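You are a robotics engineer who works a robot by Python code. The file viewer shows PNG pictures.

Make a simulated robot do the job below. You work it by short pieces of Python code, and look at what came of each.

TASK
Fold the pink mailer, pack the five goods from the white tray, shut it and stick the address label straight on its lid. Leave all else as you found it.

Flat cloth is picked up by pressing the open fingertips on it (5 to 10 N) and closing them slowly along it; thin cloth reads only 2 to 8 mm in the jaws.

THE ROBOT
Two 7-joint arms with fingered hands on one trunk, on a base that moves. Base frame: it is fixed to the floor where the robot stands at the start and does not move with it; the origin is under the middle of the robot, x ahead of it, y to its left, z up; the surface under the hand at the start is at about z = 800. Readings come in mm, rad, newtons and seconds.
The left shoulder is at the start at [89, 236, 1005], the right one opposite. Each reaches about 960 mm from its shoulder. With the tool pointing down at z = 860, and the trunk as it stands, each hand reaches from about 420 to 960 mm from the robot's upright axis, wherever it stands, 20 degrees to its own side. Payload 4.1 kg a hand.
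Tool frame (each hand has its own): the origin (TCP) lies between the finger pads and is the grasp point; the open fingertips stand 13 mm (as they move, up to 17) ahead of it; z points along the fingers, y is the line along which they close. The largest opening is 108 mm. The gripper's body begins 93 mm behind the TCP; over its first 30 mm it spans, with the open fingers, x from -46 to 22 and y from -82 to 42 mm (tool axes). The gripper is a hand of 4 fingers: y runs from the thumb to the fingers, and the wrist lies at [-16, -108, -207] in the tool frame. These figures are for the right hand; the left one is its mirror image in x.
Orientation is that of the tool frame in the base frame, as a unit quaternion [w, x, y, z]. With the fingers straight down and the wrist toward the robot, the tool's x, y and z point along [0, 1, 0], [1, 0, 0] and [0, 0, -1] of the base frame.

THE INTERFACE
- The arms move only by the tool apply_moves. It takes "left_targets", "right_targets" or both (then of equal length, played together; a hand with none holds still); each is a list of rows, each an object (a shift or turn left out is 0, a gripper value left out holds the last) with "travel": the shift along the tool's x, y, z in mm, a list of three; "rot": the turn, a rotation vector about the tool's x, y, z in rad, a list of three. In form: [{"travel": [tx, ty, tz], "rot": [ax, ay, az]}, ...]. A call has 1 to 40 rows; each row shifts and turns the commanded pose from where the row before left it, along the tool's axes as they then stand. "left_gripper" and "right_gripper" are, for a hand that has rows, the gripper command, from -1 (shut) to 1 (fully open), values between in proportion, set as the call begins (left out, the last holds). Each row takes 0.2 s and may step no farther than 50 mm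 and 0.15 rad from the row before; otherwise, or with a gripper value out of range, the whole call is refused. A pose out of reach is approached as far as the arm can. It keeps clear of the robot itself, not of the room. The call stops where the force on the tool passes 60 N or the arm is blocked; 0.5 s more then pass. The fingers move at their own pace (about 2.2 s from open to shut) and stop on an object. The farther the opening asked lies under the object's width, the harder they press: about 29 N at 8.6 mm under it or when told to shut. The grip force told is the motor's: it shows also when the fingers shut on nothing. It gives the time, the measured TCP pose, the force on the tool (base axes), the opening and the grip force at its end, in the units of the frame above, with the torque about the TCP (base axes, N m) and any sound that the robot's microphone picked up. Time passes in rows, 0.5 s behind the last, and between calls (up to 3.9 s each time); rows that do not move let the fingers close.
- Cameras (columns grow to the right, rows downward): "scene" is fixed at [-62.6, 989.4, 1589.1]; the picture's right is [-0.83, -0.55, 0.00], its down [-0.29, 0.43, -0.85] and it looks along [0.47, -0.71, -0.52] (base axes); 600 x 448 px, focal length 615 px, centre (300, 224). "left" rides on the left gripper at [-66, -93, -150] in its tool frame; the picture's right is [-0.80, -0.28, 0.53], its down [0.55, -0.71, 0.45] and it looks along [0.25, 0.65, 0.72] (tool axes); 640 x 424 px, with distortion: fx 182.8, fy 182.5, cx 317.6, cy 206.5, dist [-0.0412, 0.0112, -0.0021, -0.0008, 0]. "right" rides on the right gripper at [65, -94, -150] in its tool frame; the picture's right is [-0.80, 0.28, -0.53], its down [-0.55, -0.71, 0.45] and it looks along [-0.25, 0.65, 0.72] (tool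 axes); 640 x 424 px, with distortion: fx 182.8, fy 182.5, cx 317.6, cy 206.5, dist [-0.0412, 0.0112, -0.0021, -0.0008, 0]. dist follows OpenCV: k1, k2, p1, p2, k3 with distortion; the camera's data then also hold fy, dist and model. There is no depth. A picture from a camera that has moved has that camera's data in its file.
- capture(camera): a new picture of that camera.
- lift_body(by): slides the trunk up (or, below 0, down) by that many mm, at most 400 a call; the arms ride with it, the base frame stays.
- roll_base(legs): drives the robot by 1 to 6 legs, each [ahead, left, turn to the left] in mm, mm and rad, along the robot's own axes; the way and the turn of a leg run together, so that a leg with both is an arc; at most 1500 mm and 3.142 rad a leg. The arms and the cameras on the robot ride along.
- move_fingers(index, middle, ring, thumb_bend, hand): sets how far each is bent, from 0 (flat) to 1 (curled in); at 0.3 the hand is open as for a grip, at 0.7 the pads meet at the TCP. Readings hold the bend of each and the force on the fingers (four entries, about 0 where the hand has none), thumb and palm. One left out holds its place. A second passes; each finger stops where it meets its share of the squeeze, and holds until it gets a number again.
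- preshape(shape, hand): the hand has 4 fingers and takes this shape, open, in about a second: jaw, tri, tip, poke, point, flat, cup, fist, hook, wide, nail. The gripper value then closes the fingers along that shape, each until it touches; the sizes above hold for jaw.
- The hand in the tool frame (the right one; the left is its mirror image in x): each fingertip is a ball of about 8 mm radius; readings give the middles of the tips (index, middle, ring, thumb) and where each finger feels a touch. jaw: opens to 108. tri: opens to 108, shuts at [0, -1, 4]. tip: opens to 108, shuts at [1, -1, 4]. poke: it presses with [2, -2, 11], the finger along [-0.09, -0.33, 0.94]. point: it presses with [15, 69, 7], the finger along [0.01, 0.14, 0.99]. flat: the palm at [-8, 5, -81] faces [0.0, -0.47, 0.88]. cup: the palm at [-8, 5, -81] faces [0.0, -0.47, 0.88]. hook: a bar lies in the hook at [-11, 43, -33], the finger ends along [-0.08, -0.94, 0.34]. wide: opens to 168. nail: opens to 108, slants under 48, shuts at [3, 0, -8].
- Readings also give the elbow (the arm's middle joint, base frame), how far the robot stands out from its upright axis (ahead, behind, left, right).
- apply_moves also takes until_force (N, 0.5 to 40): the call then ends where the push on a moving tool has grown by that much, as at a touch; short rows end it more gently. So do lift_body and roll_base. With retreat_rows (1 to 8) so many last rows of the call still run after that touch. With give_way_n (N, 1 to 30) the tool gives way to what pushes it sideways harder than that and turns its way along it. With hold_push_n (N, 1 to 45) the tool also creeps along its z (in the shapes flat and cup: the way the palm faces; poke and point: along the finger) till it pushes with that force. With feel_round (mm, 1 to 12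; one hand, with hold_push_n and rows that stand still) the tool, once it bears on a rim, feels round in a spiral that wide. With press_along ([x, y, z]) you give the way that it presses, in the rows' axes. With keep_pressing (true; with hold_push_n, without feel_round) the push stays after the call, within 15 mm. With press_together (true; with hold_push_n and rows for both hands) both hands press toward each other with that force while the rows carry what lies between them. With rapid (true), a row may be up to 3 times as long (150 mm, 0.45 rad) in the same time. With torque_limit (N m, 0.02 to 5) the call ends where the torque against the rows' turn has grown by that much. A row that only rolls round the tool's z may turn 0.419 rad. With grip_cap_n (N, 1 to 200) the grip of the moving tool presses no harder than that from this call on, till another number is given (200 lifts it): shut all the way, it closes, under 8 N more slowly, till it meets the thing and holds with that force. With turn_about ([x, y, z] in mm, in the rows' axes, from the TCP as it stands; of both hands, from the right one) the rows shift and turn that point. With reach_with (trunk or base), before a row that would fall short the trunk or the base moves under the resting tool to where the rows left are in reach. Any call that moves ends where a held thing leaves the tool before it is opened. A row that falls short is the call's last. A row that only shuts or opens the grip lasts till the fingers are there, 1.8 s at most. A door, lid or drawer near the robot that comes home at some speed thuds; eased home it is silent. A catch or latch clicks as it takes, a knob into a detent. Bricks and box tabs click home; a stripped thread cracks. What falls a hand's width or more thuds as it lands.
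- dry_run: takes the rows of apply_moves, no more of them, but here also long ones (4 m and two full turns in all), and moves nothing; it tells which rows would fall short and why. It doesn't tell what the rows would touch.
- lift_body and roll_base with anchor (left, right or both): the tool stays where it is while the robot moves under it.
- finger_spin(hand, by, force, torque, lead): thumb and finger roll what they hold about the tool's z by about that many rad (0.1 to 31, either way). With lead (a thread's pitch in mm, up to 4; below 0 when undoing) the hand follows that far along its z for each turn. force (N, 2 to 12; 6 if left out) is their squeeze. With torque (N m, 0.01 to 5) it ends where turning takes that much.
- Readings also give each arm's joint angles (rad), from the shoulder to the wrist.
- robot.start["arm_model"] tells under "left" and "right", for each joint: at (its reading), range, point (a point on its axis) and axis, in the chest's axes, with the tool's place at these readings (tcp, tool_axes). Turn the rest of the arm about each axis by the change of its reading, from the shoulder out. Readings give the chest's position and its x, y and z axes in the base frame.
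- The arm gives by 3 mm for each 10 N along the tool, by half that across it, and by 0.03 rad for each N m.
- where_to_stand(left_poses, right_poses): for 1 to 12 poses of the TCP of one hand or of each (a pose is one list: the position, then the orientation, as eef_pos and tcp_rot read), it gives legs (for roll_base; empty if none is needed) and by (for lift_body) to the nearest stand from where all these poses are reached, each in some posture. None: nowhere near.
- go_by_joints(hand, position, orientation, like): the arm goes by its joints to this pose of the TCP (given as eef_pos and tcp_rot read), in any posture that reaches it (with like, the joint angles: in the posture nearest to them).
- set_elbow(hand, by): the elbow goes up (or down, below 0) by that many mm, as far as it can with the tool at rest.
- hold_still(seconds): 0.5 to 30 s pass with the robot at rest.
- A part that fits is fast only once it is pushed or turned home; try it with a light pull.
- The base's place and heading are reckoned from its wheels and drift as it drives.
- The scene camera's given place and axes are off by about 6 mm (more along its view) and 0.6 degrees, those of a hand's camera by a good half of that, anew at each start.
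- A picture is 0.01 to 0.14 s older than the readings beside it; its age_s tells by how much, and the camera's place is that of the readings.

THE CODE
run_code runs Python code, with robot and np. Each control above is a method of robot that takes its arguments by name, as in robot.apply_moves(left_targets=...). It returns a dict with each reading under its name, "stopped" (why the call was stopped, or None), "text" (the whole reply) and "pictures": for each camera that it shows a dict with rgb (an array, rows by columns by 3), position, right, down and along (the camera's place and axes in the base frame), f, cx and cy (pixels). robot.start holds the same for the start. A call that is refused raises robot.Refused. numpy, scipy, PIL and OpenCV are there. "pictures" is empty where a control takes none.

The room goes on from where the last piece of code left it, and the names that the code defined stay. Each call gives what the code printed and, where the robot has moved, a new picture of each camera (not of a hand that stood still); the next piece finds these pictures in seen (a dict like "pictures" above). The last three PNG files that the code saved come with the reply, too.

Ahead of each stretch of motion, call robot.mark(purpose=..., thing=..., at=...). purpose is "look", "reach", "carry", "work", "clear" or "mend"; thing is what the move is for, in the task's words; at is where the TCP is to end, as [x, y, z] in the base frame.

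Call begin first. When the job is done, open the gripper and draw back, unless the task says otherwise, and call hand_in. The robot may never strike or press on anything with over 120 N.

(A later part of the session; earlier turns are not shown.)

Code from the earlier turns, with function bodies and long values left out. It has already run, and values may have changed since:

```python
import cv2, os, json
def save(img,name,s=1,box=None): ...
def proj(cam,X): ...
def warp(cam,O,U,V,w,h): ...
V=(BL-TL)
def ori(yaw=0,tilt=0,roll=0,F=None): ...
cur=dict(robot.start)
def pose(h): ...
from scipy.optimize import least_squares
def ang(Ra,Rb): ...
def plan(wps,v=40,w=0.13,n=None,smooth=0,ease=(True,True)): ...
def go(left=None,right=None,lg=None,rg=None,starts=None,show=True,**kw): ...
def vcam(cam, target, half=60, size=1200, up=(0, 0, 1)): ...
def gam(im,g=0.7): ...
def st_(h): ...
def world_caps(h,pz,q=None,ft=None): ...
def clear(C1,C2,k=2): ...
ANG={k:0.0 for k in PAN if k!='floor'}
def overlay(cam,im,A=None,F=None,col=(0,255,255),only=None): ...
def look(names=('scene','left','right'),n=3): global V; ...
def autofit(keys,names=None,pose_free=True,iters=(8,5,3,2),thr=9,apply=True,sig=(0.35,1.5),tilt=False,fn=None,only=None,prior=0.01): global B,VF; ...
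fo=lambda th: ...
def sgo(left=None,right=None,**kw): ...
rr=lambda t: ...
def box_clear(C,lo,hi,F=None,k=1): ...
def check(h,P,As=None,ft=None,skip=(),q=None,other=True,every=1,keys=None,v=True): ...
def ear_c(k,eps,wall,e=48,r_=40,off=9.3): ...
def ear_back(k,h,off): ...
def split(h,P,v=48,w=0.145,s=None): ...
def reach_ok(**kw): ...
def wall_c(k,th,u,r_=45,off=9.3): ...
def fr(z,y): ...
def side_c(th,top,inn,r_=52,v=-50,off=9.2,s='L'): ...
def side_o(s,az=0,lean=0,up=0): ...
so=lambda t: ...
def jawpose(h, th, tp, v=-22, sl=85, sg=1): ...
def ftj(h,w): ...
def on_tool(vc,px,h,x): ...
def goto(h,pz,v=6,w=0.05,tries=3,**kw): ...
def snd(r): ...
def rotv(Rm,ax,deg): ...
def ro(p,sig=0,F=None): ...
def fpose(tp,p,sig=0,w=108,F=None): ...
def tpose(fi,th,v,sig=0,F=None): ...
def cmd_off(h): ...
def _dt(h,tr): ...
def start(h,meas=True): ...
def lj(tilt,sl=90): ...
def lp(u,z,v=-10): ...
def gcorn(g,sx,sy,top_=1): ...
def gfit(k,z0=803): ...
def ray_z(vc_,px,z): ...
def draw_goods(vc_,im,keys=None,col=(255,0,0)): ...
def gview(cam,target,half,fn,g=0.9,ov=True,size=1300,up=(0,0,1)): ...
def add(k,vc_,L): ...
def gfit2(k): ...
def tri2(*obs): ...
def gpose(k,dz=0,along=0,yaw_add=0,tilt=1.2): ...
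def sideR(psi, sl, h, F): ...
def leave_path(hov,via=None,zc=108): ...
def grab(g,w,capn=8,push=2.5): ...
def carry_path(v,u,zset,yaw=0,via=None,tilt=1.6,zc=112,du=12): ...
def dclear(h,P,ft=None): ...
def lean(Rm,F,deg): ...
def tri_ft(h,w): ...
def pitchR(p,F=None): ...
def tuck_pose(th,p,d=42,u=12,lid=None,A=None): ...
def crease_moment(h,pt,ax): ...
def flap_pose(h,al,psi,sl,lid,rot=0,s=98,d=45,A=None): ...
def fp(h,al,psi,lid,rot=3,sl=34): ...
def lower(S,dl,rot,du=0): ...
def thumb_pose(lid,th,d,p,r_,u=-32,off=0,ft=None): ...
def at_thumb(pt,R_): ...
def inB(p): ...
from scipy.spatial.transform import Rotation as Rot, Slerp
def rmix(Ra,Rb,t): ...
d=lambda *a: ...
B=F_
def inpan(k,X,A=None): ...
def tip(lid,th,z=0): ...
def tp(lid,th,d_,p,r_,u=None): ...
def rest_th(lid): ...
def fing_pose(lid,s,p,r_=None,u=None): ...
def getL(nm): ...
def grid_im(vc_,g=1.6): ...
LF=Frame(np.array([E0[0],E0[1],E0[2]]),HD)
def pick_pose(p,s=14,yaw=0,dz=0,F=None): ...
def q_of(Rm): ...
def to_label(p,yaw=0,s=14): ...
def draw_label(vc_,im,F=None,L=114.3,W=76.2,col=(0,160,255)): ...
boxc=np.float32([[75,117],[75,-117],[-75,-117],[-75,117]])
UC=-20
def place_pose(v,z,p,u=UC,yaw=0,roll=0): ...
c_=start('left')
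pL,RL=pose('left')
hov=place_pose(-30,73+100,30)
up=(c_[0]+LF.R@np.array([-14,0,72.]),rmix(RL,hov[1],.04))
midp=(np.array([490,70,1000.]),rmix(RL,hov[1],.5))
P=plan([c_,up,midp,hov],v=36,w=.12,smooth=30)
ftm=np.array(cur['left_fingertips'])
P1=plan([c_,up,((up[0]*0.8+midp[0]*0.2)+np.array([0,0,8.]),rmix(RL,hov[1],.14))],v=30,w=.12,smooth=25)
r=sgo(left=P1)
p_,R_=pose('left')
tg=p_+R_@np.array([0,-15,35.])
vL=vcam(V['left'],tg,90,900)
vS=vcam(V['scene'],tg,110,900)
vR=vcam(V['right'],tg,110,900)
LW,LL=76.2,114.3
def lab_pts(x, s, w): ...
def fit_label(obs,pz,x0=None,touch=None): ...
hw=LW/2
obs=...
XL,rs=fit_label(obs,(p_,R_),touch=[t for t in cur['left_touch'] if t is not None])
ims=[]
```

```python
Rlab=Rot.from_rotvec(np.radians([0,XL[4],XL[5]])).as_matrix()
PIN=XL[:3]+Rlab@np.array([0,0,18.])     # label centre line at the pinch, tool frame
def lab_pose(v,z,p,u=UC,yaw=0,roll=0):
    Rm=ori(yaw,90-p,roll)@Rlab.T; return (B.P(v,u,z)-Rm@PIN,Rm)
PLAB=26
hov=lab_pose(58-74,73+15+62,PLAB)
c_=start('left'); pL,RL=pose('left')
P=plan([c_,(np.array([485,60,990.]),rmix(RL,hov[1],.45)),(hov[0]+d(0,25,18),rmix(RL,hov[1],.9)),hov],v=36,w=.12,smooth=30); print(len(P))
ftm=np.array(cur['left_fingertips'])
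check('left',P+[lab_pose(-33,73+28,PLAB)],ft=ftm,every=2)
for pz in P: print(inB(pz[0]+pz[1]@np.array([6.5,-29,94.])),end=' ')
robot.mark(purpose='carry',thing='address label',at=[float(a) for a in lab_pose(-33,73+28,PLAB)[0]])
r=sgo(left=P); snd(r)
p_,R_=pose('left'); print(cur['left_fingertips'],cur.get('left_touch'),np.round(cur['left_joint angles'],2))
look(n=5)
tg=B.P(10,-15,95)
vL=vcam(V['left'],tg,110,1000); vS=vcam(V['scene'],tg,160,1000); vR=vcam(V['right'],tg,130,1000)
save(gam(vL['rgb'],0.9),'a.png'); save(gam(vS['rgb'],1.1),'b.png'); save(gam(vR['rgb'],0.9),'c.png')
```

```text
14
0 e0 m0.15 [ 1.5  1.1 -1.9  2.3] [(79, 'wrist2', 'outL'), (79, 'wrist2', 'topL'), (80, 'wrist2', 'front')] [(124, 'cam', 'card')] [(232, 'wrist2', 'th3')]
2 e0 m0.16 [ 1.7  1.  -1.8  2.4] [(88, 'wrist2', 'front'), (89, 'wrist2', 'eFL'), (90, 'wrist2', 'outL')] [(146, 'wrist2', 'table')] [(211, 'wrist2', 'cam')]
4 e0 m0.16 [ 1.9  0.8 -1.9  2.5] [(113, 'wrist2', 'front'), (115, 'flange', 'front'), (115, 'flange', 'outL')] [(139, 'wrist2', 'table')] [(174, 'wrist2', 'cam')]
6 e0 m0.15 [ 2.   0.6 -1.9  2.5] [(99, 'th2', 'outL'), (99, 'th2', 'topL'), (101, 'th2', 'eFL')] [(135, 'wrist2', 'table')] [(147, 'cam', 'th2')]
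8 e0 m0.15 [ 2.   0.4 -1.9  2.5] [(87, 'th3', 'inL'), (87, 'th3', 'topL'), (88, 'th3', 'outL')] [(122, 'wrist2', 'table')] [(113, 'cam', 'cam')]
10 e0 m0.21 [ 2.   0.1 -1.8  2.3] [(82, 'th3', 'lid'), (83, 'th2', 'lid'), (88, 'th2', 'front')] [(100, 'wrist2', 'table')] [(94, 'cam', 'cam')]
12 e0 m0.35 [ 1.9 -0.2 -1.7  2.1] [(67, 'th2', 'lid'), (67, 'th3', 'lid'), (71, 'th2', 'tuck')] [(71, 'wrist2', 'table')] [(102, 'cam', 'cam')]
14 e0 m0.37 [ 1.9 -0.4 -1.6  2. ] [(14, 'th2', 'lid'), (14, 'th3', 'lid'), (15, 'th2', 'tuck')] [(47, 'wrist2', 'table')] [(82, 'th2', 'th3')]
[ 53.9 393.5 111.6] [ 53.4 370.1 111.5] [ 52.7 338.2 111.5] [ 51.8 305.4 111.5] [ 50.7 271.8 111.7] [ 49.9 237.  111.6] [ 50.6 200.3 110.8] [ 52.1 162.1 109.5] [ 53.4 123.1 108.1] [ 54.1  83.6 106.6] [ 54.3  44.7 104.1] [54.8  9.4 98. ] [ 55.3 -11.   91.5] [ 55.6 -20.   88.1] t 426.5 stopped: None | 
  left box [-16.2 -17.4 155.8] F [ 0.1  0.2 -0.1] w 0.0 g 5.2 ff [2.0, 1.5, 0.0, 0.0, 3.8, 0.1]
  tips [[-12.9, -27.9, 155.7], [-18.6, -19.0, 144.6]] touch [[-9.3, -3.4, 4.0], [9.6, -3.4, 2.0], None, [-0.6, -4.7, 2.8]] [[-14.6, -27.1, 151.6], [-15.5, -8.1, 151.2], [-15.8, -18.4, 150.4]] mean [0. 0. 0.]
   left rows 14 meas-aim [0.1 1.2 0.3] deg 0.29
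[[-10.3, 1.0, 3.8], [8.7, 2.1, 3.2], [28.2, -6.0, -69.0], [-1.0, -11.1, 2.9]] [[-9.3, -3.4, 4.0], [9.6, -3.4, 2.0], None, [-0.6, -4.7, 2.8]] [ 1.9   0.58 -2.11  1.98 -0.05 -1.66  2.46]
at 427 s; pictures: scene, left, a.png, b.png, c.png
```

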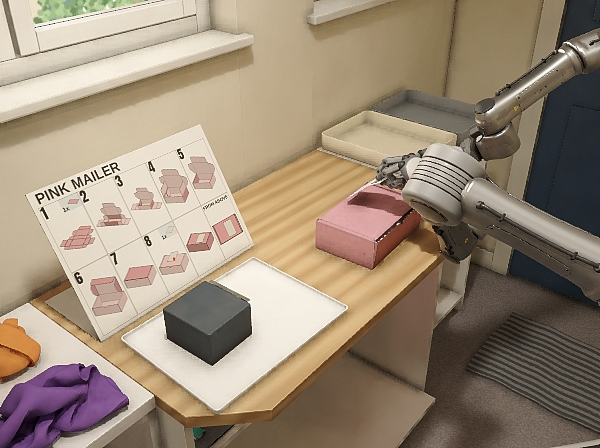

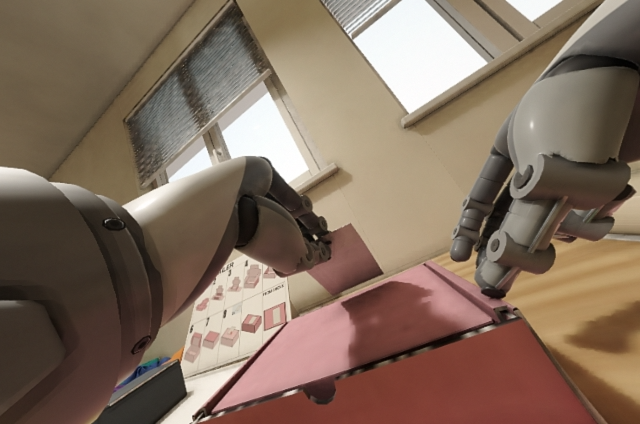

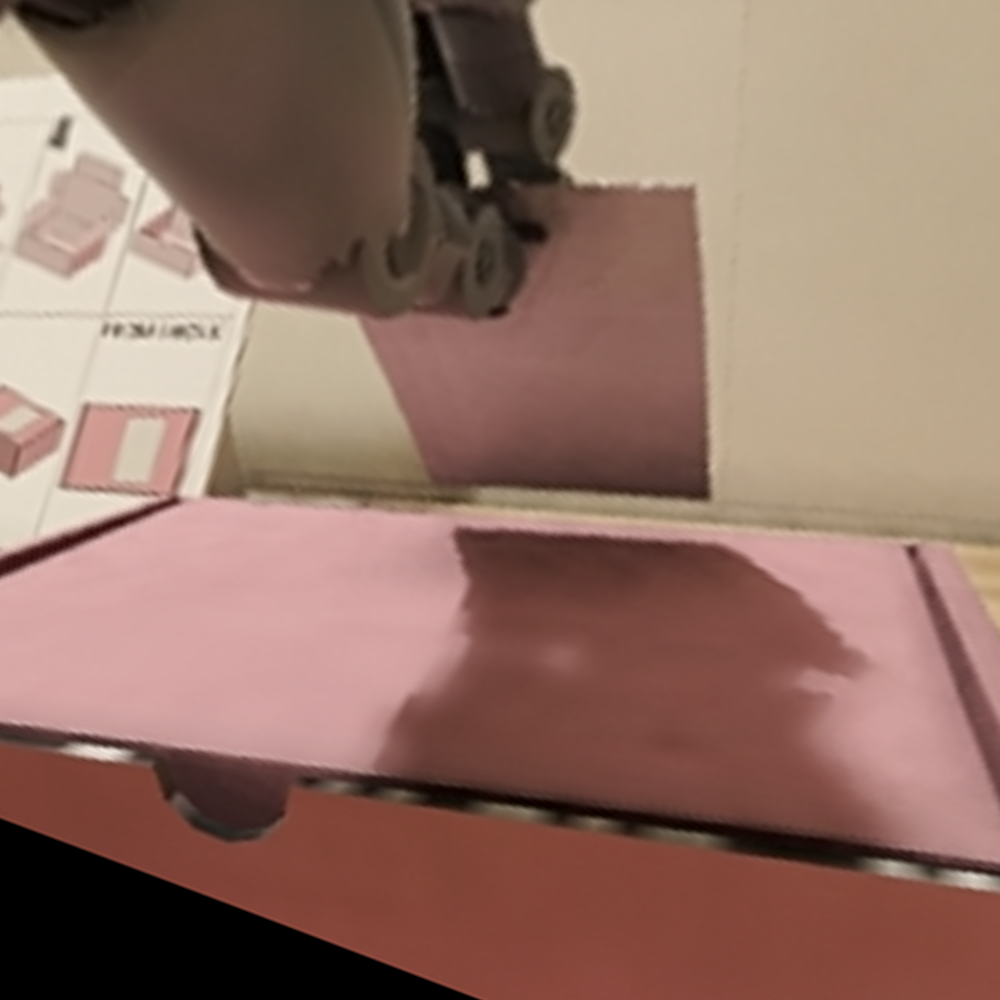

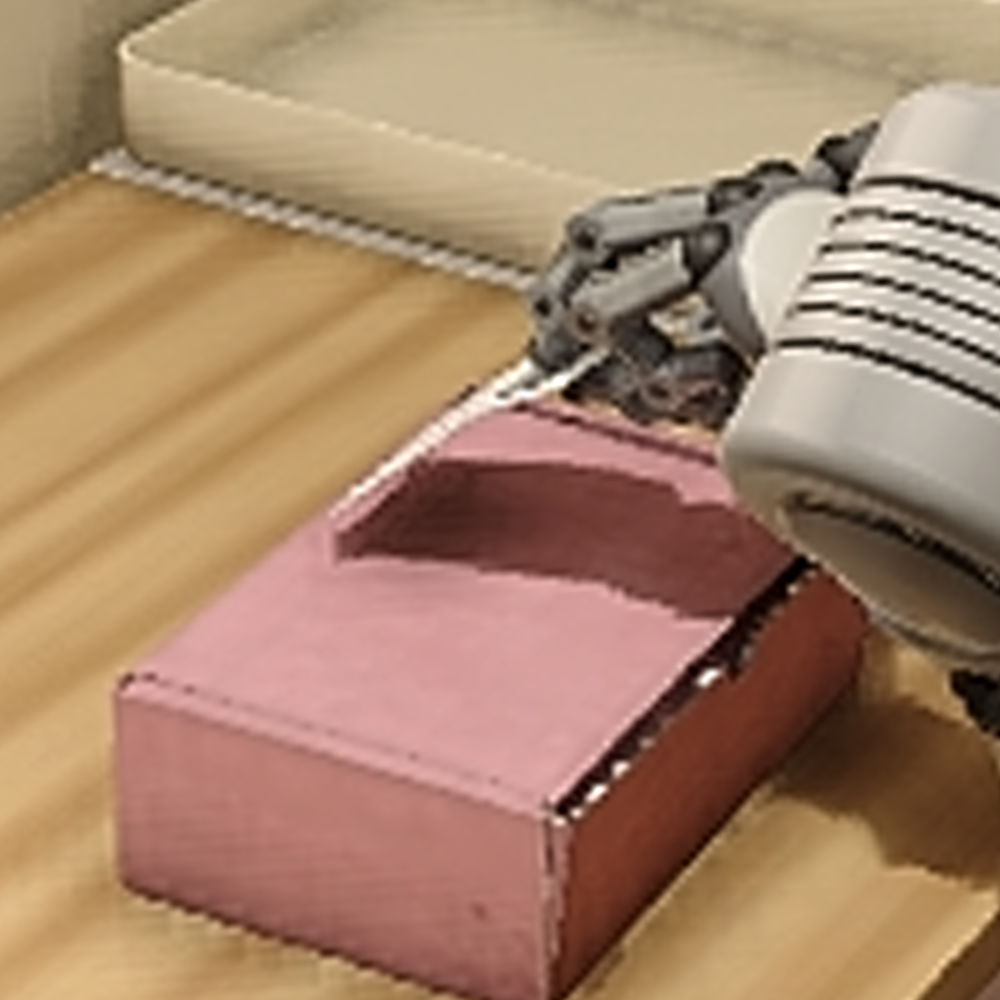

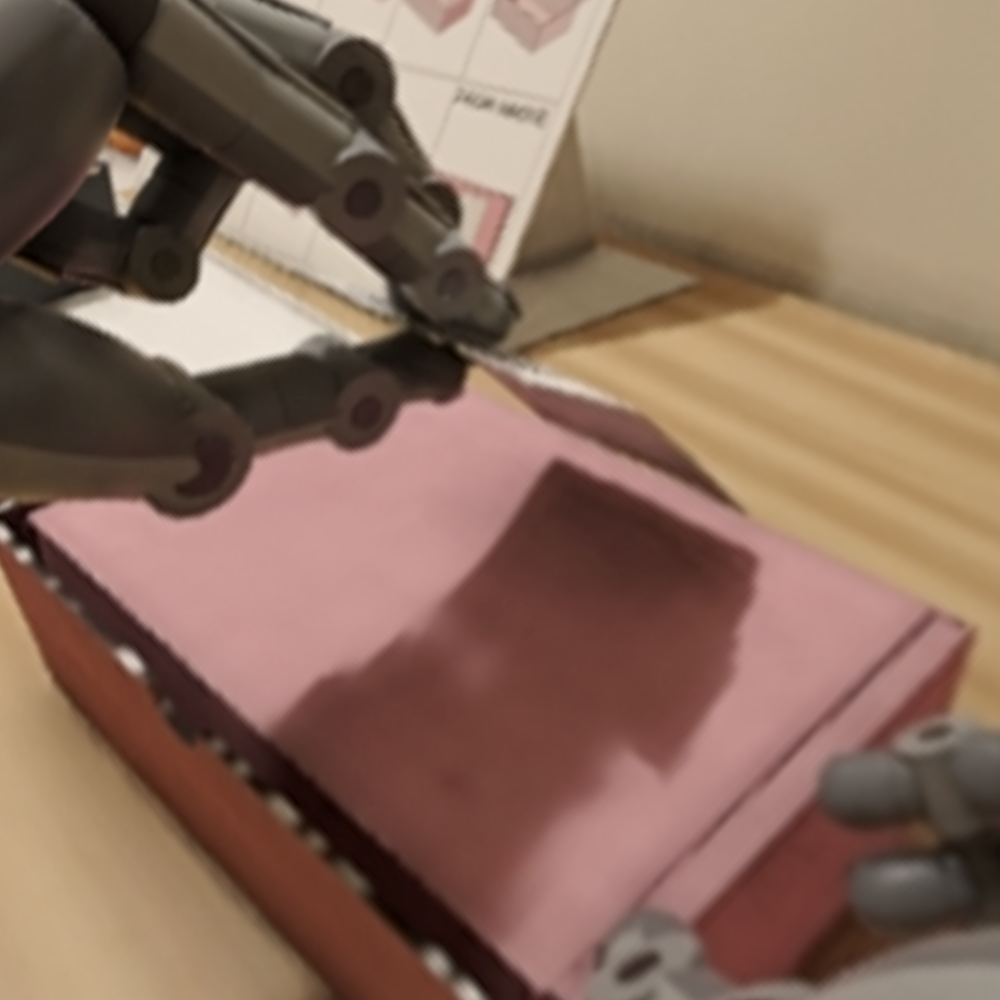

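```python
print(B.o,B.yaw)
Bkeep=B
ANG.update(back=88.5,lid=93.5,tuck=85)
A_,F_,C_,G_=autofit(['back','lid','front'],apply=False,iters=(4,3,2)); print(F_.o,F_.yaw)
for nm,o in (('lid BL',[(vL,(180,500)),(vS,(137,676))]),('lid BR',[(vL,(908,546)),(vR,(933,610))]),('lid FL',[(vR,(28,514)),(vS,(557,803))]),('lab FR',[(vL,(712,498)),(vR,(747,513))]),('lab FL',[(vL,(436,484)),(vS,(330,517))]),('lab FL2',[(vL,(436,484)),(vR,(545,420))]),('lab NR',[(vL,(693,187)),(vR,(412,325))])):
    X,e=tri2(*[(a,np.array(b)) for a,b in o]); print(nm,inB(X),round(e,1))
print('front edge from left cam at z=71',[inB(ray_z(vL,px,871)).tolist() for px in ((0,722),(330,770),(700,818),(1000,858))])
def lab_pts(x,s,w):
    Rm=Rot.from_rotvec(np.radians(x[3:6])).as_matrix(); o=[]; a=np.radians(x[6])*np.array([0,1,1.3,1.38]); SEG=LL/4
    for s_,w_ in zip(s,w):
        l=np.clip(s_-SEG*np.arange(4),0,SEG); o.append(x[:3]+Rm@np.array([w_,-(l*np.sin(a)).sum(),(l*np.cos(a)).sum()]))
    return np.array(o)
obs=[(vL,(LL,-hw),(712,498)),(vL,(LL,hw),(436,484)),(vL,(0,-hw),(693,187)),(vS,(LL,hw),(330,517)),(vR,(LL,-hw),(747,513))]
XL2,rs=fit_label(obs,(p_,R_),x0=np.r_[XL[:6],12],touch=[t for t in cur['left_touch'] if t is not None]); print(np.round(XL2,1),rs)
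print(inB(lab_pts(XL2,[0,0,LL,LL],[-hw,hw,-hw,hw])@R_.T+p_))
ims=[]
for vc_ in (vL,vR,vS):
    im=gam(vc_['rgb'],0.9).copy(); ss=np.linspace(0,LL,5); Xo=lab_pts(XL2,np.r_[ss,ss[::-1]],np.r_[[-hw]*5,[hw]*5])@R_.T+p_
    cv2.polylines(im,[proj(vc_,Xo).astype(np.int32)],True,(0,255,0),1,cv2.LINE_AA); overlay(vc_,im); ims.append(im)
save(ims[0],'a.png'); save(ims[1],'b.png'); save(ims[2],'c.png')
```

```text
[ 472.5663091  -127.32680176  800.        ] -3.103128904498759
{'back': (88.6, 0.3), 'lid': (89.9, 0.4), 'front': (85.7, 0.6)} pose [-0.2 -1.7  0.4] n {'scene': 226, 'left': 152, 'right': 141} med 0.45
  cams {'scene': [-0.0, 0.0, -0.0, 0.0, -0.0, 0.1], 'left': [-0.0, 0.0, -0.0, 0.1, 0.3, -0.1], 'right': [-0.1, 0.0, 0.0, -0.1, 0.4, 0.4]}
[ 472.29923922 -129.01270289  800.        ] -2.741912786928854
lid BL [ 69.5 107.2  75.5] 0.9
lid BR [  74.8 -106.1   75. ] 0.2
lid FL [-72.1 101.   71.8] 1.1
lab FR [ 61.9 -56.8  87.2] 0.0
lab FL [54.9 15.7 89.7] 1.7
lab FL2 [62.  19.  86.3] 0.3
lab NR [-42.4 -54.7 162.2] 8.6
front edge from left cam at z=71 [[-72.5, 46.6, 71.0], [-72.0, -13.0, 71.0], [-70.1, -67.1, 71.0], [-69.0, -104.4, 71.0]]
[ -4.3  -6.9 -14.   -9.7   4.5   1.7  22.2] [ 1.5 -0.9 -0.5 -0.7  0.3 -0.  -1.4  2.  -0.8  0.6  0.4  0.2 -0.5  0.7]
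[[-31.5 -59.  156.4]
 [-32.5  17.2 155.6]
 [ 57.7 -58.5  89.1]
 [ 56.6  17.7  88.4]]
at 427 s; pictures: a.png, b.png, c.png
```

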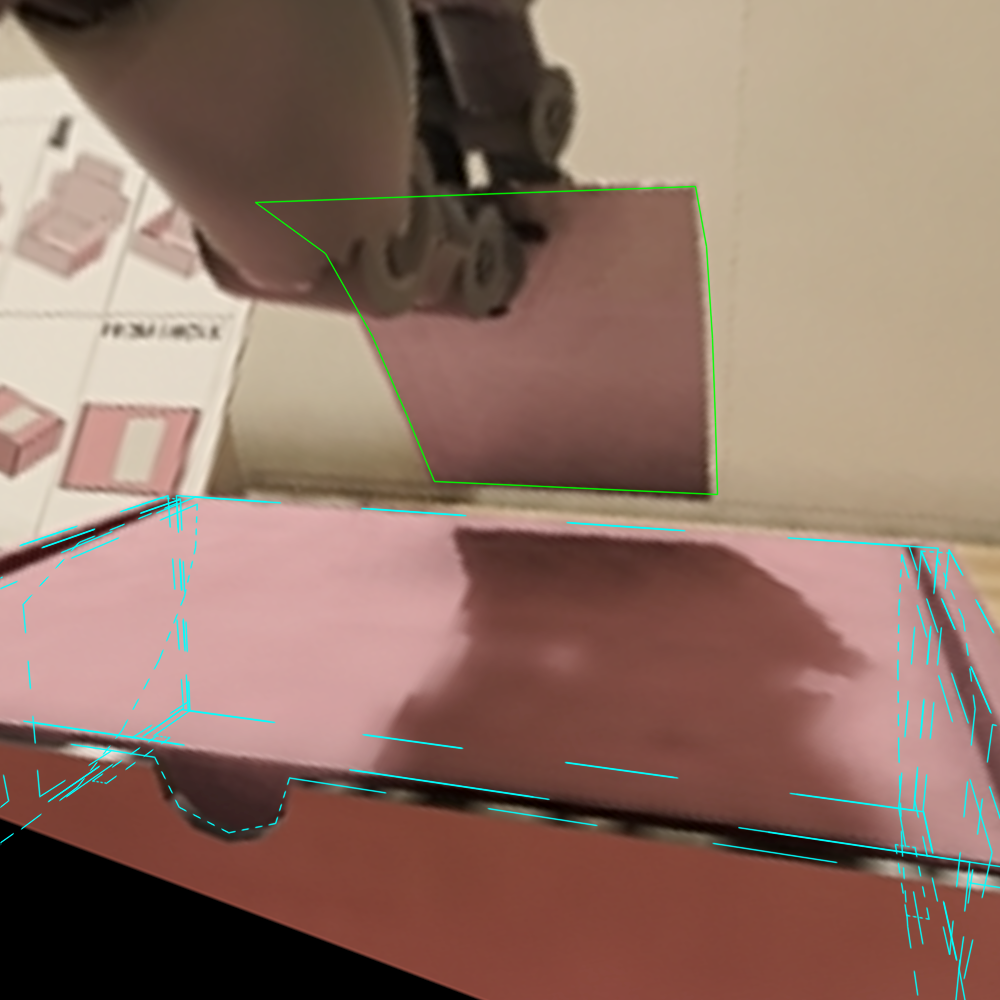

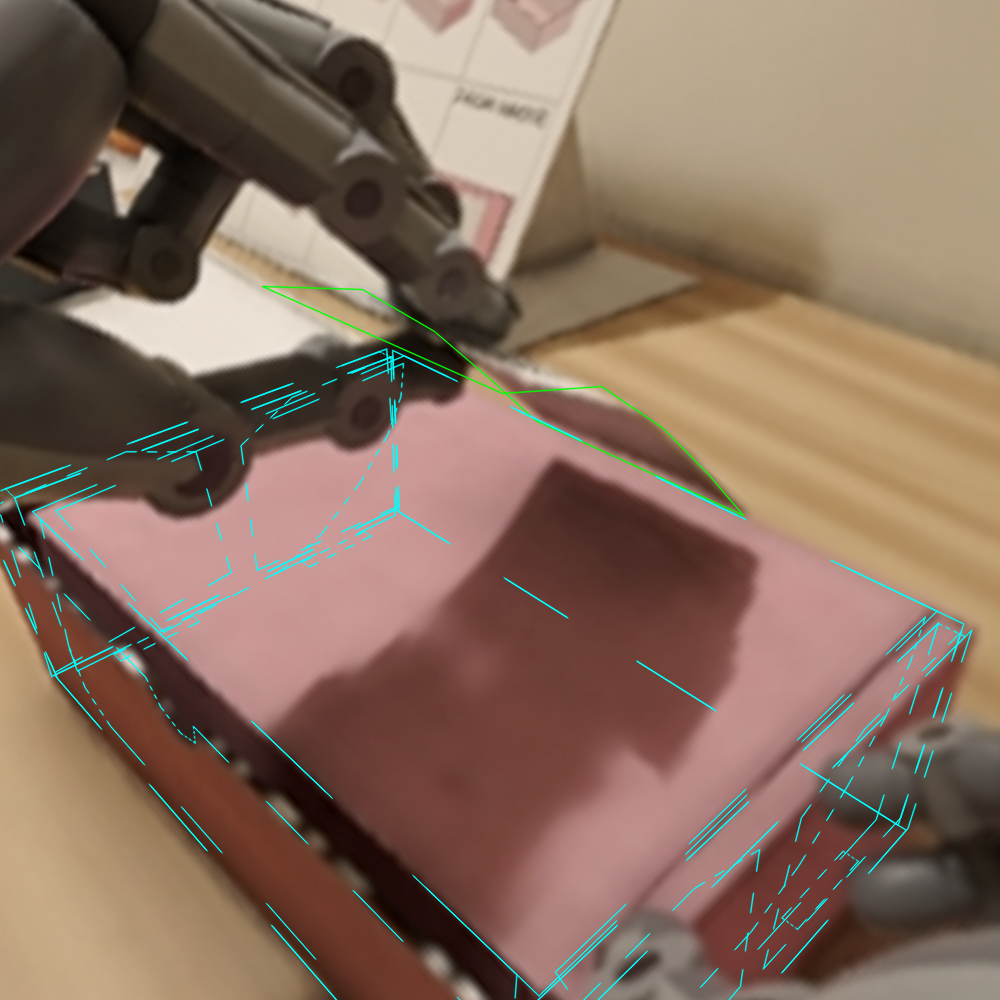

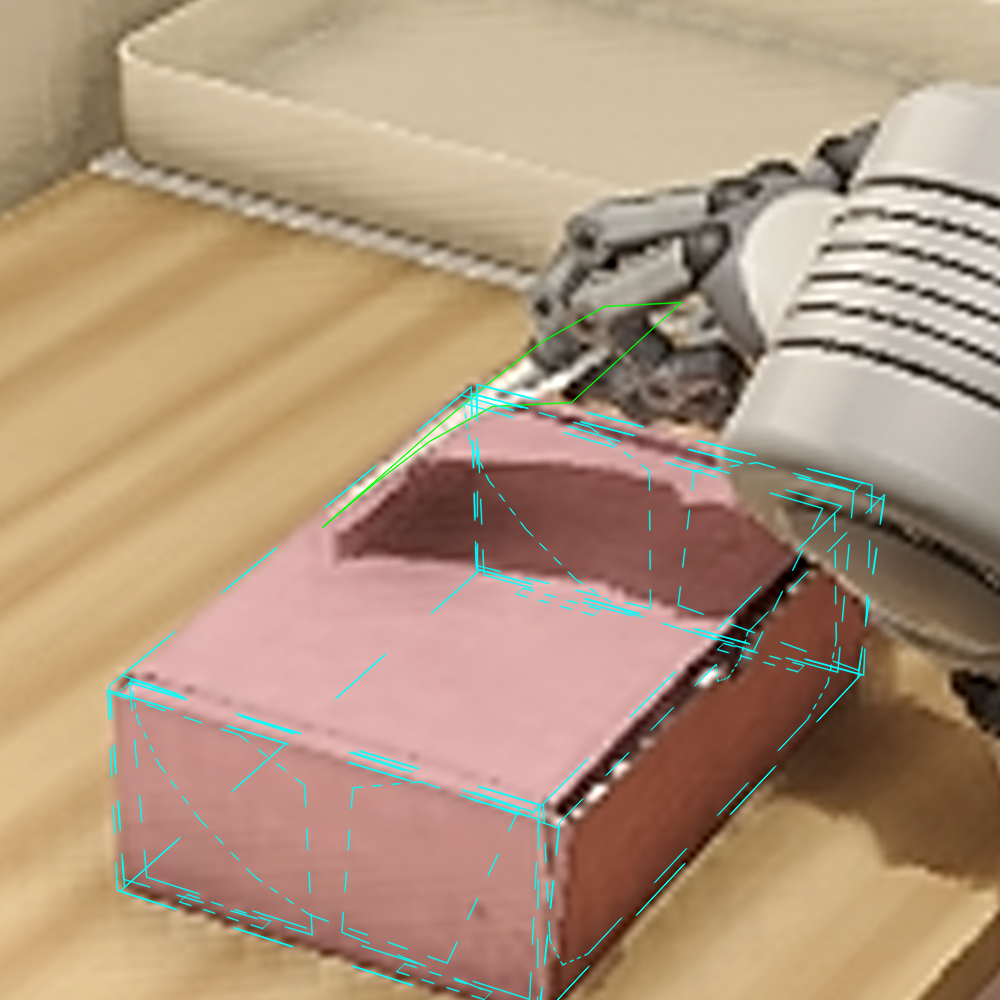

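```python
c_=start('left'); pin0=inB(p_+R_@PIN); print('pinch now',pin0,'cmd-meas',np.round((c_[0]-p_)@B.R,1))
Rn=rotv(c_[1],(0,0,1),0.3) if False else Rot.from_euler('z',0.3,degrees=True).as_matrix()@c_[1]
steps=[(0,-5),(0,-10),(-0.5,-13.5),(-4.5,-19),(-9,-26),(-12.5,-34),(-15,-42),(-16.7,-49),(-17.5,-53)]
P=[(c_[0]+d(dv,-0.3,dz),Rn) for dv,dz in steps]
check('left',P[-1:],ft=ftm)
robot.mark(purpose='carry',thing='address label',at=[float(a) for a in P[-1][0]])
r=sgo(left=P); snd(r)
p_,R_=pose('left'); print(inB(p_+R_@PIN),cur['left_fingertips'],cur.get('left_touch'),np.round(cur['left_joint angles'],2))
look(n=5)
tg=B.P(0,-15,78)
vL=vcam(V['left'],tg,110,1000); vS=vcam(V['scene'],tg,140,1000); vR=vcam(V['right'],tg,130,1000)
save(gam(vL['rgb'],0.9),'a.png'); save(gam(vS['rgb'],1.1),'b.png'); save(gam(vR['rgb'],0.9),'c.png')
```

```text
pinch now [-15.9 -18.8 150.3] cmd-meas [ 0.2 -1.6  0.3]
0 e0 m0.27 [ 1.9 -0.2 -1.7  2.3] [(11, 'th2', 'lid'), (11, 'th3', 'lid'), (12, 'th2', 'tuck')] [(53, 'wrist2', 'table')] [(82, 'idx3', 'th3')]
t 428.8 stopped: None | 
  left box [-32.4 -18.2 103.4] F [0.1 0.1 0.7] w 0.0 g 5.0 ff [2.0, 1.7, 0.0, 0.1, 4.0, 0.0]
  tips [[-29.1, -28.7, 103.3], [-34.7, -19.8, 92.2]] touch [[-9.1, -3.8, 3.7], [9.9, -4.2, 1.4], None, [-1.1, -5.0, 3.0]] [[-31.2, -27.6, 99.0], [-32.5, -8.6, 98.4], [-32.0, -19.7, 97.7]] mean [0. 0. 0.]
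   left rows 9 meas-aim [1.1 1.1 0.3] deg 0.31
[-32.1 -19.6  97.9] [[-10.3, 1.0, 3.8], [8.7, 2.1, 3.2], [28.2, -6.0, -69.0], [-1.0, -11.1, 2.9]] [[-9.1, -3.8, 3.7], [9.9, -4.2, 1.4], None, [-1.1, -5.0, 3.0]] [ 1.76  0.54 -2.1   1.97 -0.14 -1.76  2.44]
at 429 s; pictures: scene, right, left, a.png, b.png, c.png
```

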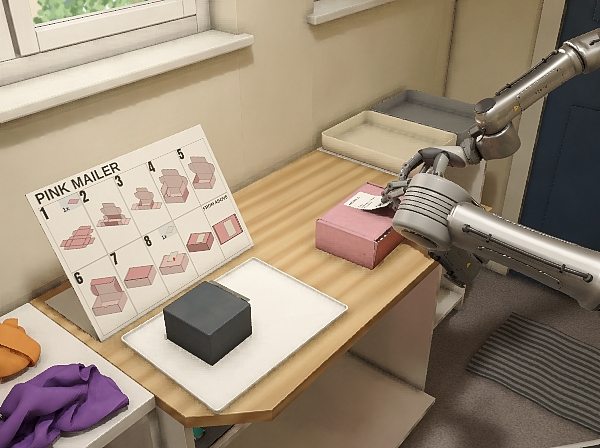

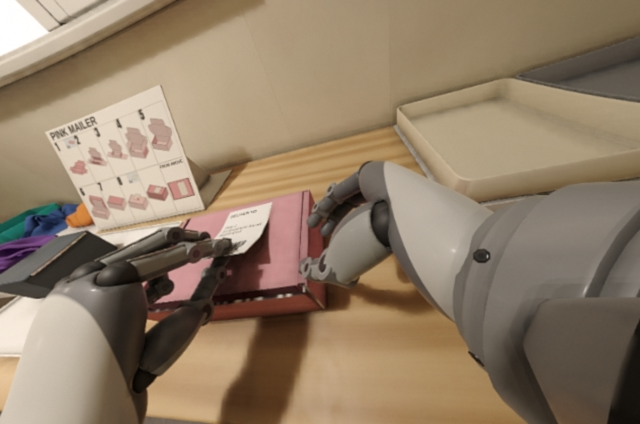

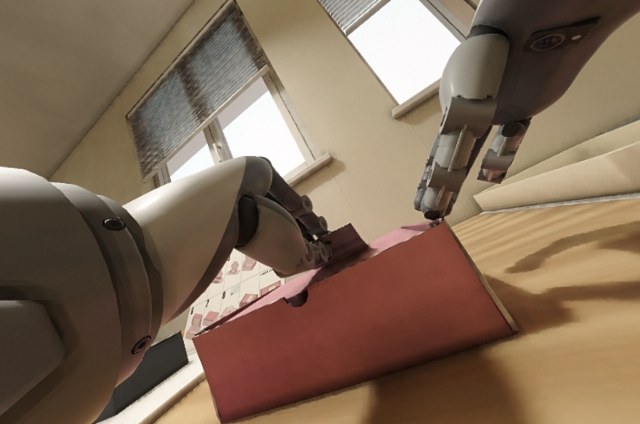

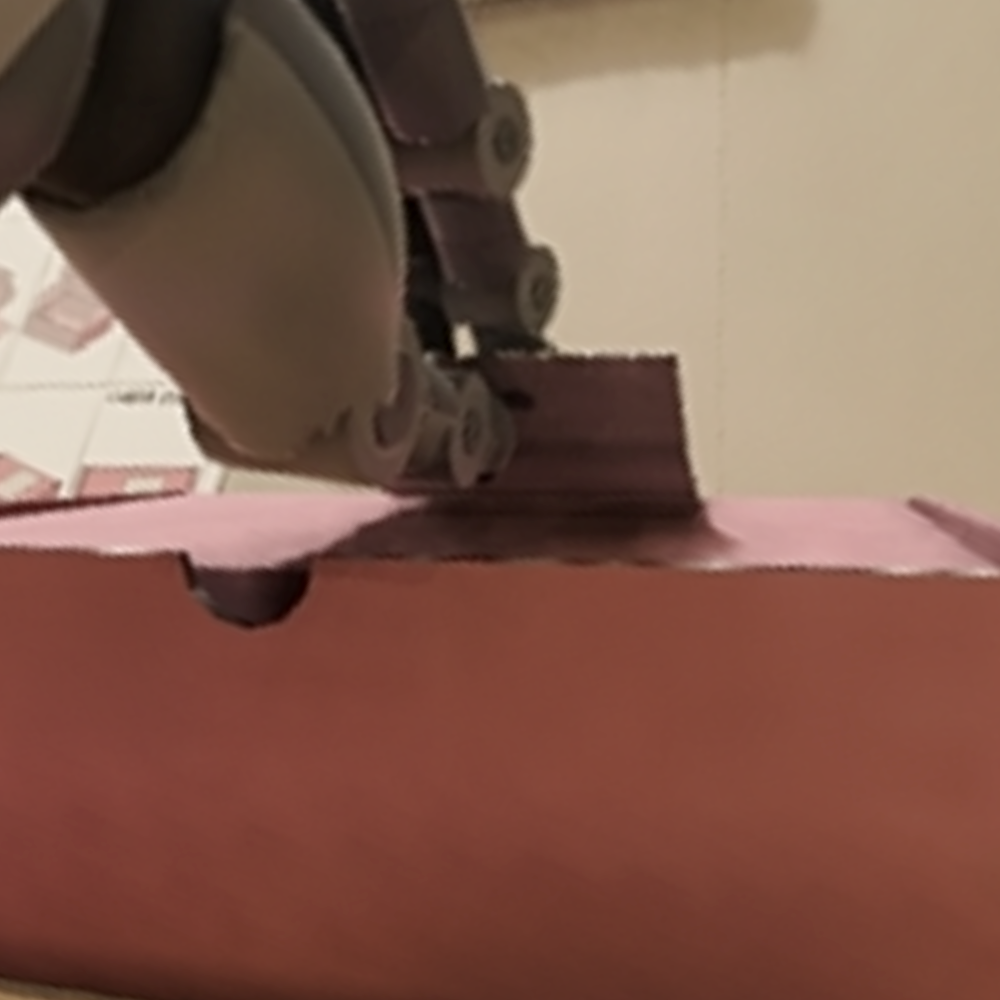

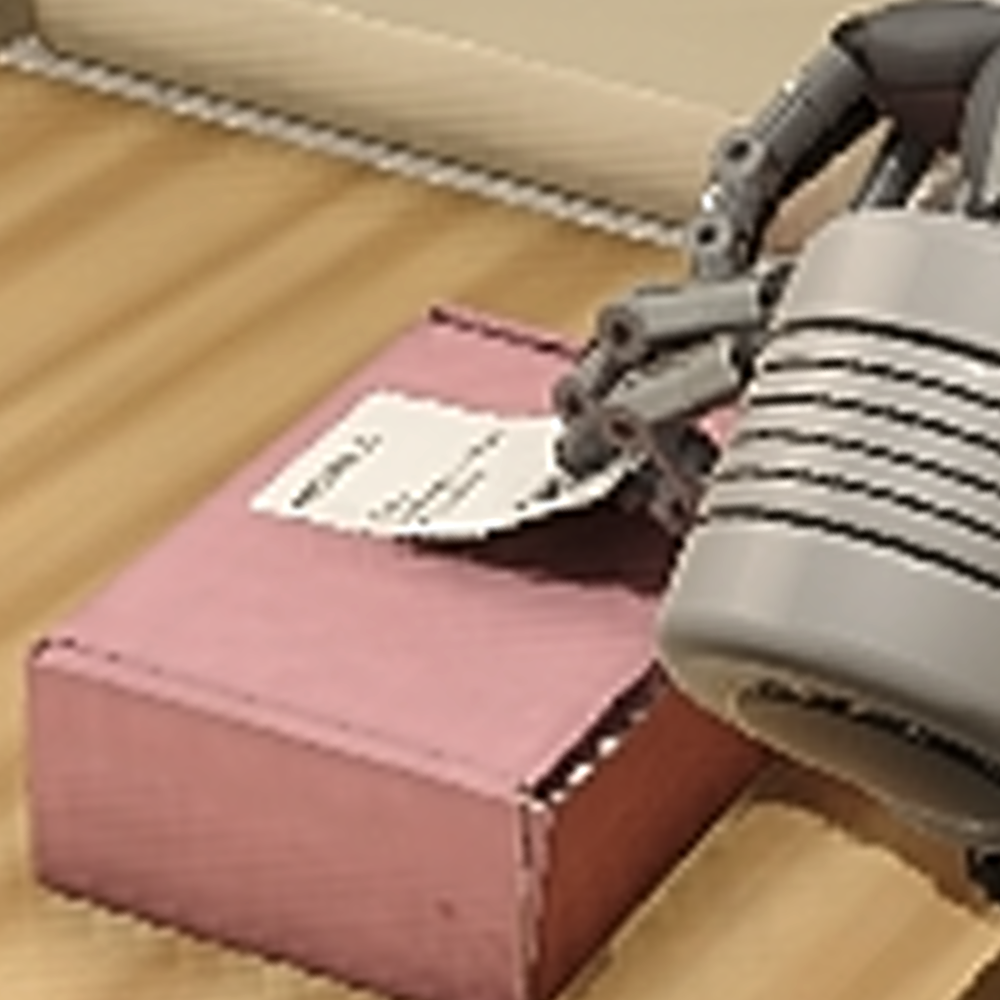

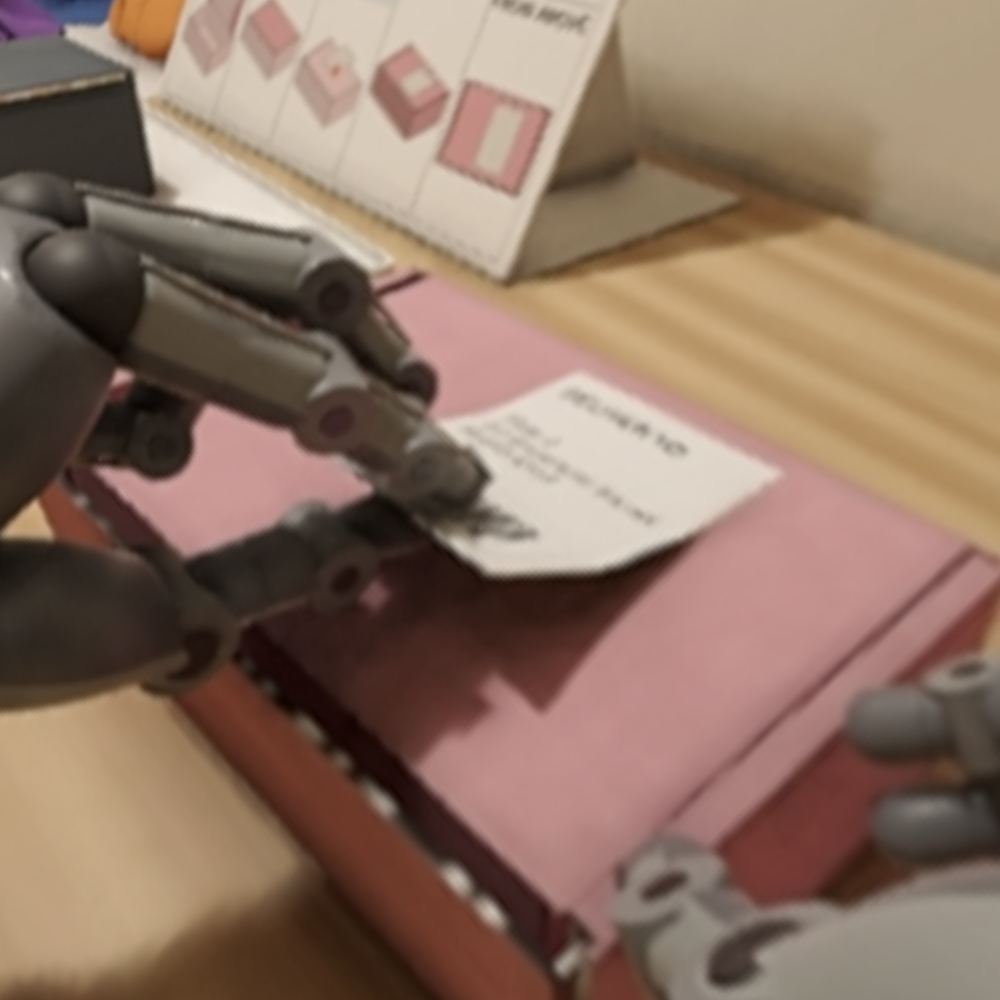

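```python
def lidview(cam,s=4.0,zb=75.0,zf=71.5,F=None):
    F=F or B; o=F.P(95,135,zb+(zb-zf)*20/145.); ex=F.R@np.array([0,-1,0.])/s; ey=F.R@np.array([-1,0,-(zb-zf)/145.])/s
    return warp(cam,o,ex,ey,int(270*s),int(190*s)).copy()
def grid_lid(im,s=4.0):
    for u in (106.5,18.1,-58.1,-106.5):
        c=int((135-u)*s); 
        for r0 in range(0,im.shape[0],24): cv2.line(im,(c,r0),(c,r0+6),(0,120,255),1)
    for v in (75,59.5,-54.8,-70):
        r0=int((95-v)*s)
        for c in range(0,im.shape[1],24): cv2.line(im,(c,r0),(c+6,r0),(0,120,255),1)
    return im
save(grid_lid(lidview(V['right'])),'a.png'); save(grid_lid(lidview(V['scene'])),'b.png')
for nm,vc_,pts in (('R lab',vR,[(580,370),(783,473)]),('R lidback',vR,[(428,270),(970,547)]),('R lab side',vR,[(783,473),(700,535)]),('S lab',vS,[(245,508),(378,390)]),('S lidback',vS,[(55,640),(430,315)])):
    X=[inB(ray_z(vc_,px,874.9)) for px in pts]; dd=X[0]-X[1]; print(nm,X,'ang',round(np.degrees(np.arctan2(-dd[0],dd[1])),1))
```

```text
R lab [array([67.7, 22.7, 74.9]), array([ 69. , -54.4,  74.9])] ang 1.0
R lidback [array([ 78.6, 113.8,  74.9]), array([  77.4, -104.7,   74.9])] ang -0.3
R lab side [array([ 69. , -54.4,  74.9]), array([ 30.7, -56.7,  74.9])] ang -86.6
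S lab [array([63.3, 18.3, 74.9]), array([ 65. , -60. ,  74.9])] ang 1.2
S lidback [array([ 71.2, 104.1,  74.9]), array([  74.8, -108.7,   74.9])] ang 1.0
at 429 s; pictures: a.png, b.png
```

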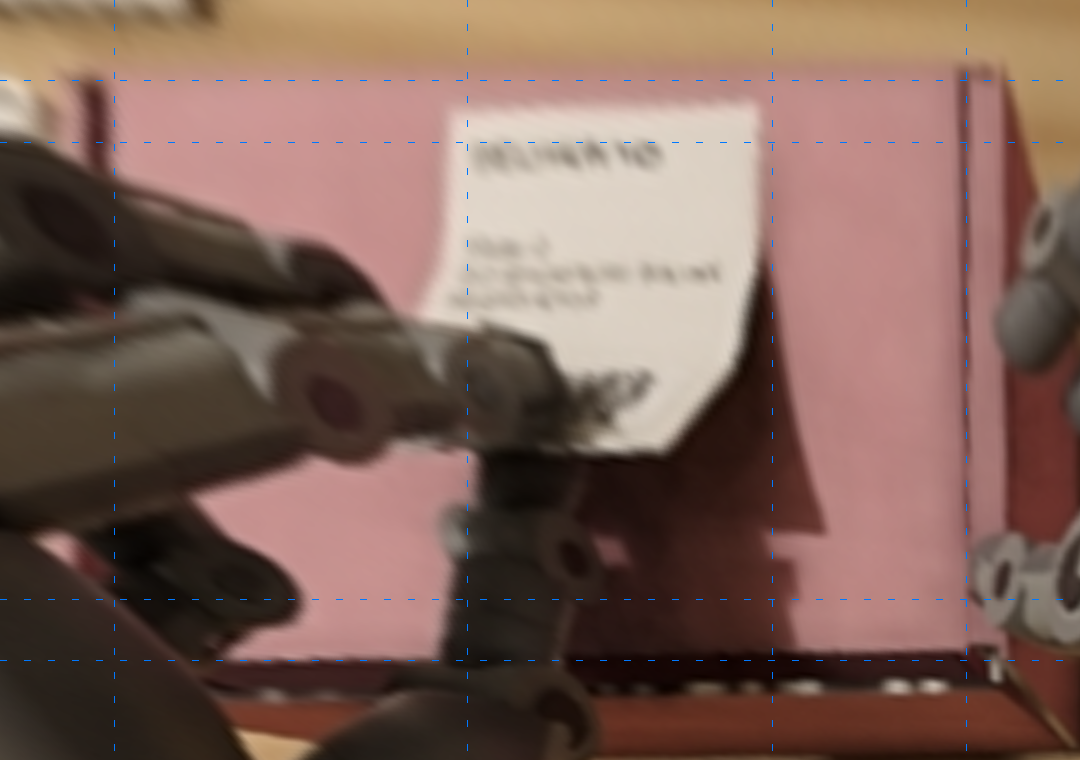

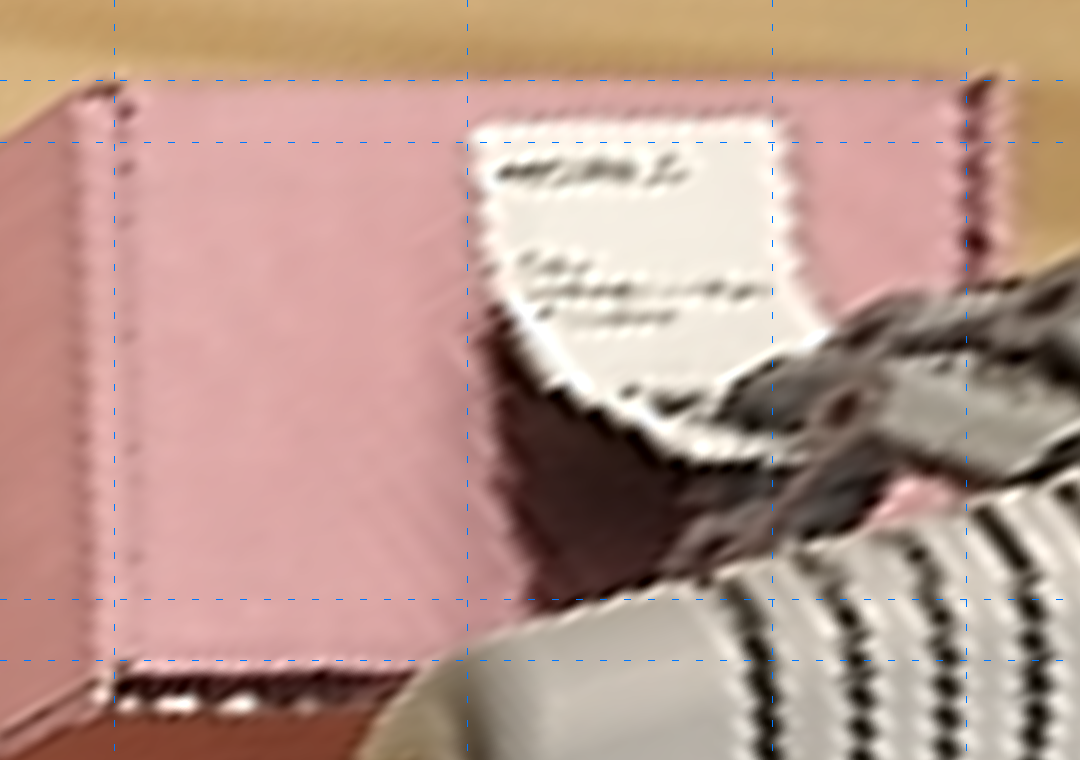

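```python
pR,RR=pose('right'); pL,RL=pose('left')
fS_R=tri_ft('right',0); fS_L=tri_ft('left',0)
def lidz(v): return 71.5+(v+70)*3.5/145+0.8
def tip_pose(ft,Rm,v,u,h=0,idx=(0,1,3),rad=(8.5,8.5,0,9.5)):
    low=[(Rm@ft[i])[2]-rad[i] for i in idx]; m=min(low); ii=[i for i,l in zip(idx,low) if l<m+1.5]
    c=np.mean([Rm@ft[i] for i in ii],0); X=B.P(v,u,lidz(v)+h); return (np.array([X[0]-c[0],X[1]-c[1],X[2]-m]),Rm),ii
fO_L=tri_ft('left',12)
def left_set(p,u,v0):
    Rm=pitchR(p); return [tip_pose(fO_L,Rm,v,u,h)[0] for v,h in ((v0,20),(v0,0),(-20,0),(-46,0))]
res=[]
for pl in (55,70,90):
    CL=[world_caps('left',pz,None,fO_L) for pz in left_set(pl,-14,6)]+[world_caps('left',(pL,RL),None,fS_L)]
    for psi in (20,40,60,80,100):
        for p in (70,90,100):
            for roll in (0,25,50):
                Rm=ori(psi,90-p,roll); pz,ii=tip_pose(fS_R,Rm,49,-28); C=world_caps('right',pz,None,fS_R)
                cl=min(clear(C,c,1)[0] for c in CL); res.append((pl,psi,p,roll,round(np.degrees(ang(Rm,RR))),cl,ii))
for pl in (55,70,90):
    print(pl); 
    for x in sorted([x for x in res if x[0]==pl and x[5][0]>=6],key=lambda x:x[4])[:8]: print('  ',x)
print(np.round(B.R.T@RR,2)); print(np.round(B.R.T@ori(0,0,50),2))
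```

```text
55
70
90
[[ 0.2   0.95  0.23]
 [ 0.61 -0.3   0.73]
 [ 0.77 -0.01 -0.64]]
[[ 0.    1.    0.  ]
 [ 0.64 -0.    0.77]
 [ 0.77  0.   -0.64]]
at 429 s; pictures: none, as the robot has not moved
```

```python
for pl in (55,70,90):
    print(pl)
    for x in sorted([x for x in res if x[0]==pl],key=lambda x:-x[5][0])[:6]: print('  ',x)
res=[]
for pl in (45,55,70,90):
    CL=[world_caps('left',pz,None,fO_L) for pz in left_set(pl,-6,2)]+[world_caps('left',(pL,RL),None,fS_L)]
    for psi in (-10,10,30,50,70,90):
        for p in (70,90,105):
            for roll in (0,25,50):
                Rm=ori(psi,90-p,roll); pz,ii=tip_pose(fS_R,Rm,50,-38); C=world_caps('right',pz,None,fS_R)
                cl=min(clear(C,c,1)[0] for c in CL); res.append((pl,psi,p,roll,round(np.degrees(ang(Rm,RR))),cl,ii))
for pl in (45,55,70,90):
    print(pl); 
    for x in sorted([x for x in res if x[0]==pl and x[5][0]>=8],key=lambda x:x[4])[:6]: print('  ',x)
```

```text
55
   (55, 60, 70, 25, 71, (1, 'idx3', 'idx3'), [1, 3])
   (55, 40, 70, 25, 54, (-1, 'th3', 'idx3'), [1, 3])
   (55, 60, 90, 0, 91, (-2, 'th1', 'idx1'), [0, 1, 3])
   (55, 40, 100, 50, 66, (-3, 'th3', 'idx3'), [1])
   (55, 60, 70, 0, 85, (-3, 'palm', 'idx1'), [3])
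   (55, 80, 70, 25, 89, (-3, 'idx3', 'idx3'), [1, 3])
70
   (70, 60, 70, 25, 71, (-4, 'idx2', 'mid2'), [1, 3])
   (70, 40, 70, 25, 54, (-6, 'th3', 'idx3'), [1, 3])
   (70, 60, 90, 0, 91, (-8, 'palm', 'idx1'), [0, 1, 3])
   (70, 40, 90, 25, 63, (-9, 'th3', 'idx3'), [1])
   (70, 40, 90, 50, 58, (-9, 'idx3', 'idx3'), [1])
   (70, 40, 100, 25, 69, (-9, 'th3', 'idx3'), [1])
90
   (90, 60, 70, 25, 71, (-3, 'idx3', 'idx2'), [1, 3])
   (90, 40, 70, 25, 54, (-5, 'th3', 'idx2'), [1, 3])
   (90, 40, 100, 50, 66, (-7, 'th3', 'idx2'), [1])
   (90, 80, 70, 25, 89, (-7, 'idx3', 'idx2'), [1, 3])
   (90, 40, 90, 50, 58, (-8, 'th3', 'idx2'), [1])
   (90, 40, 70, 50, 44, (-9, 'th3', 'idx2'), [1])
45
   (45, 10, 90, 50, 28, (8, 'th3', 'idx3'), [1])
   (45, 10, 70, 25, 34, (11, 'th2', 'idx3'), [1, 3])
   (45, 30, 70, 50, 35, (10, 'idx3', 'idx3'), [1])
   (45, 10, 105, 50, 40, (10, 'th3', 'idx3'), [1])
   (45, 30, 70, 25, 46, (16, 'idx3', 'idx3'), [1, 3])
   (45, 30, 90, 50, 48, (10, 'idx3', 'idx3'), [1])
55
   (55, 10, 105, 50, 40, (8, 'th3', 'idx3'), [1])
   (55, 30, 70, 25, 46, (12, 'idx3', 'idx3'), [1, 3])
   (55, 50, 70, 25, 62, (8, 'idx3', 'idx3'), [1, 3])
   (55, 50, 90, 0, 83, (10, 'palm', 'idx1'), [0, 1, 3])
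   (55, 50, 105, 0, 89, (8, 'th1', 'idx2'), [0, 1])
70
90
at 429 s; pictures: none, as the robot has not moved
```

```python
V_before=dict(V)
c_=start('left')
P=[(c_[0]+d(dv,-0.3*(-dv)/4.5,0),c_[1]) for dv in (-1.5,-3,-4.5)]
robot.mark(purpose='carry',thing='address label',at=[float(a) for a in P[-1][0]])
r=go(left=P,until_force=2); snd(r)
p_,R_=pose('left'); print(inB(p_+R_@PIN),cur['left_fingertips'],cur.get('left_touch'))
look(n=5)
save(np.vstack([grid_lid(lidview(V_before['right']))[:520],grid_lid(lidview(V['right']))[:520]]),'a.png'); save(np.vstack([grid_lid(lidview(V_before['scene']))[:520],grid_lid(lidview(V['scene']))[:520]]),'b.png')
```

```text
t 429.9 stopped: None | 
  left box [-37.4 -19.7 102. ] F [-0.5  0.4 -0.7] w 0.3 g 5.3 ff [1.9, 1.6, 0.0, 0.0, 3.9, 0.0]
  tips [[-34.0, -30.2, 101.9], [-39.7, -21.4, 90.8]] touch [[-9.3, -5.1, 4.3], [10.0, -3.8, 1.6], None, [-1.6, -5.2, 3.4]] [[-36.2, -29.5, 96.2], [-37.1, -10.0, 97.2], [-36.7, -21.8, 96.0]] mean [0. 0. 0.]
   left rows 3 meas-aim [ 0.9 -0.3 -1.1] deg 0.3
[-37.  -21.2  96.5] [[-10.3, 1.0, 3.8], [8.7, 2.1, 3.2], [28.2, -6.0, -69.0], [-1.0, -11.1, 2.9]] [[-9.3, -5.1, 4.3], [10.0, -3.8, 1.6], None, [-1.6, -5.2, 3.4]]
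at 430 s; pictures: scene, left, a.png, b.png
```

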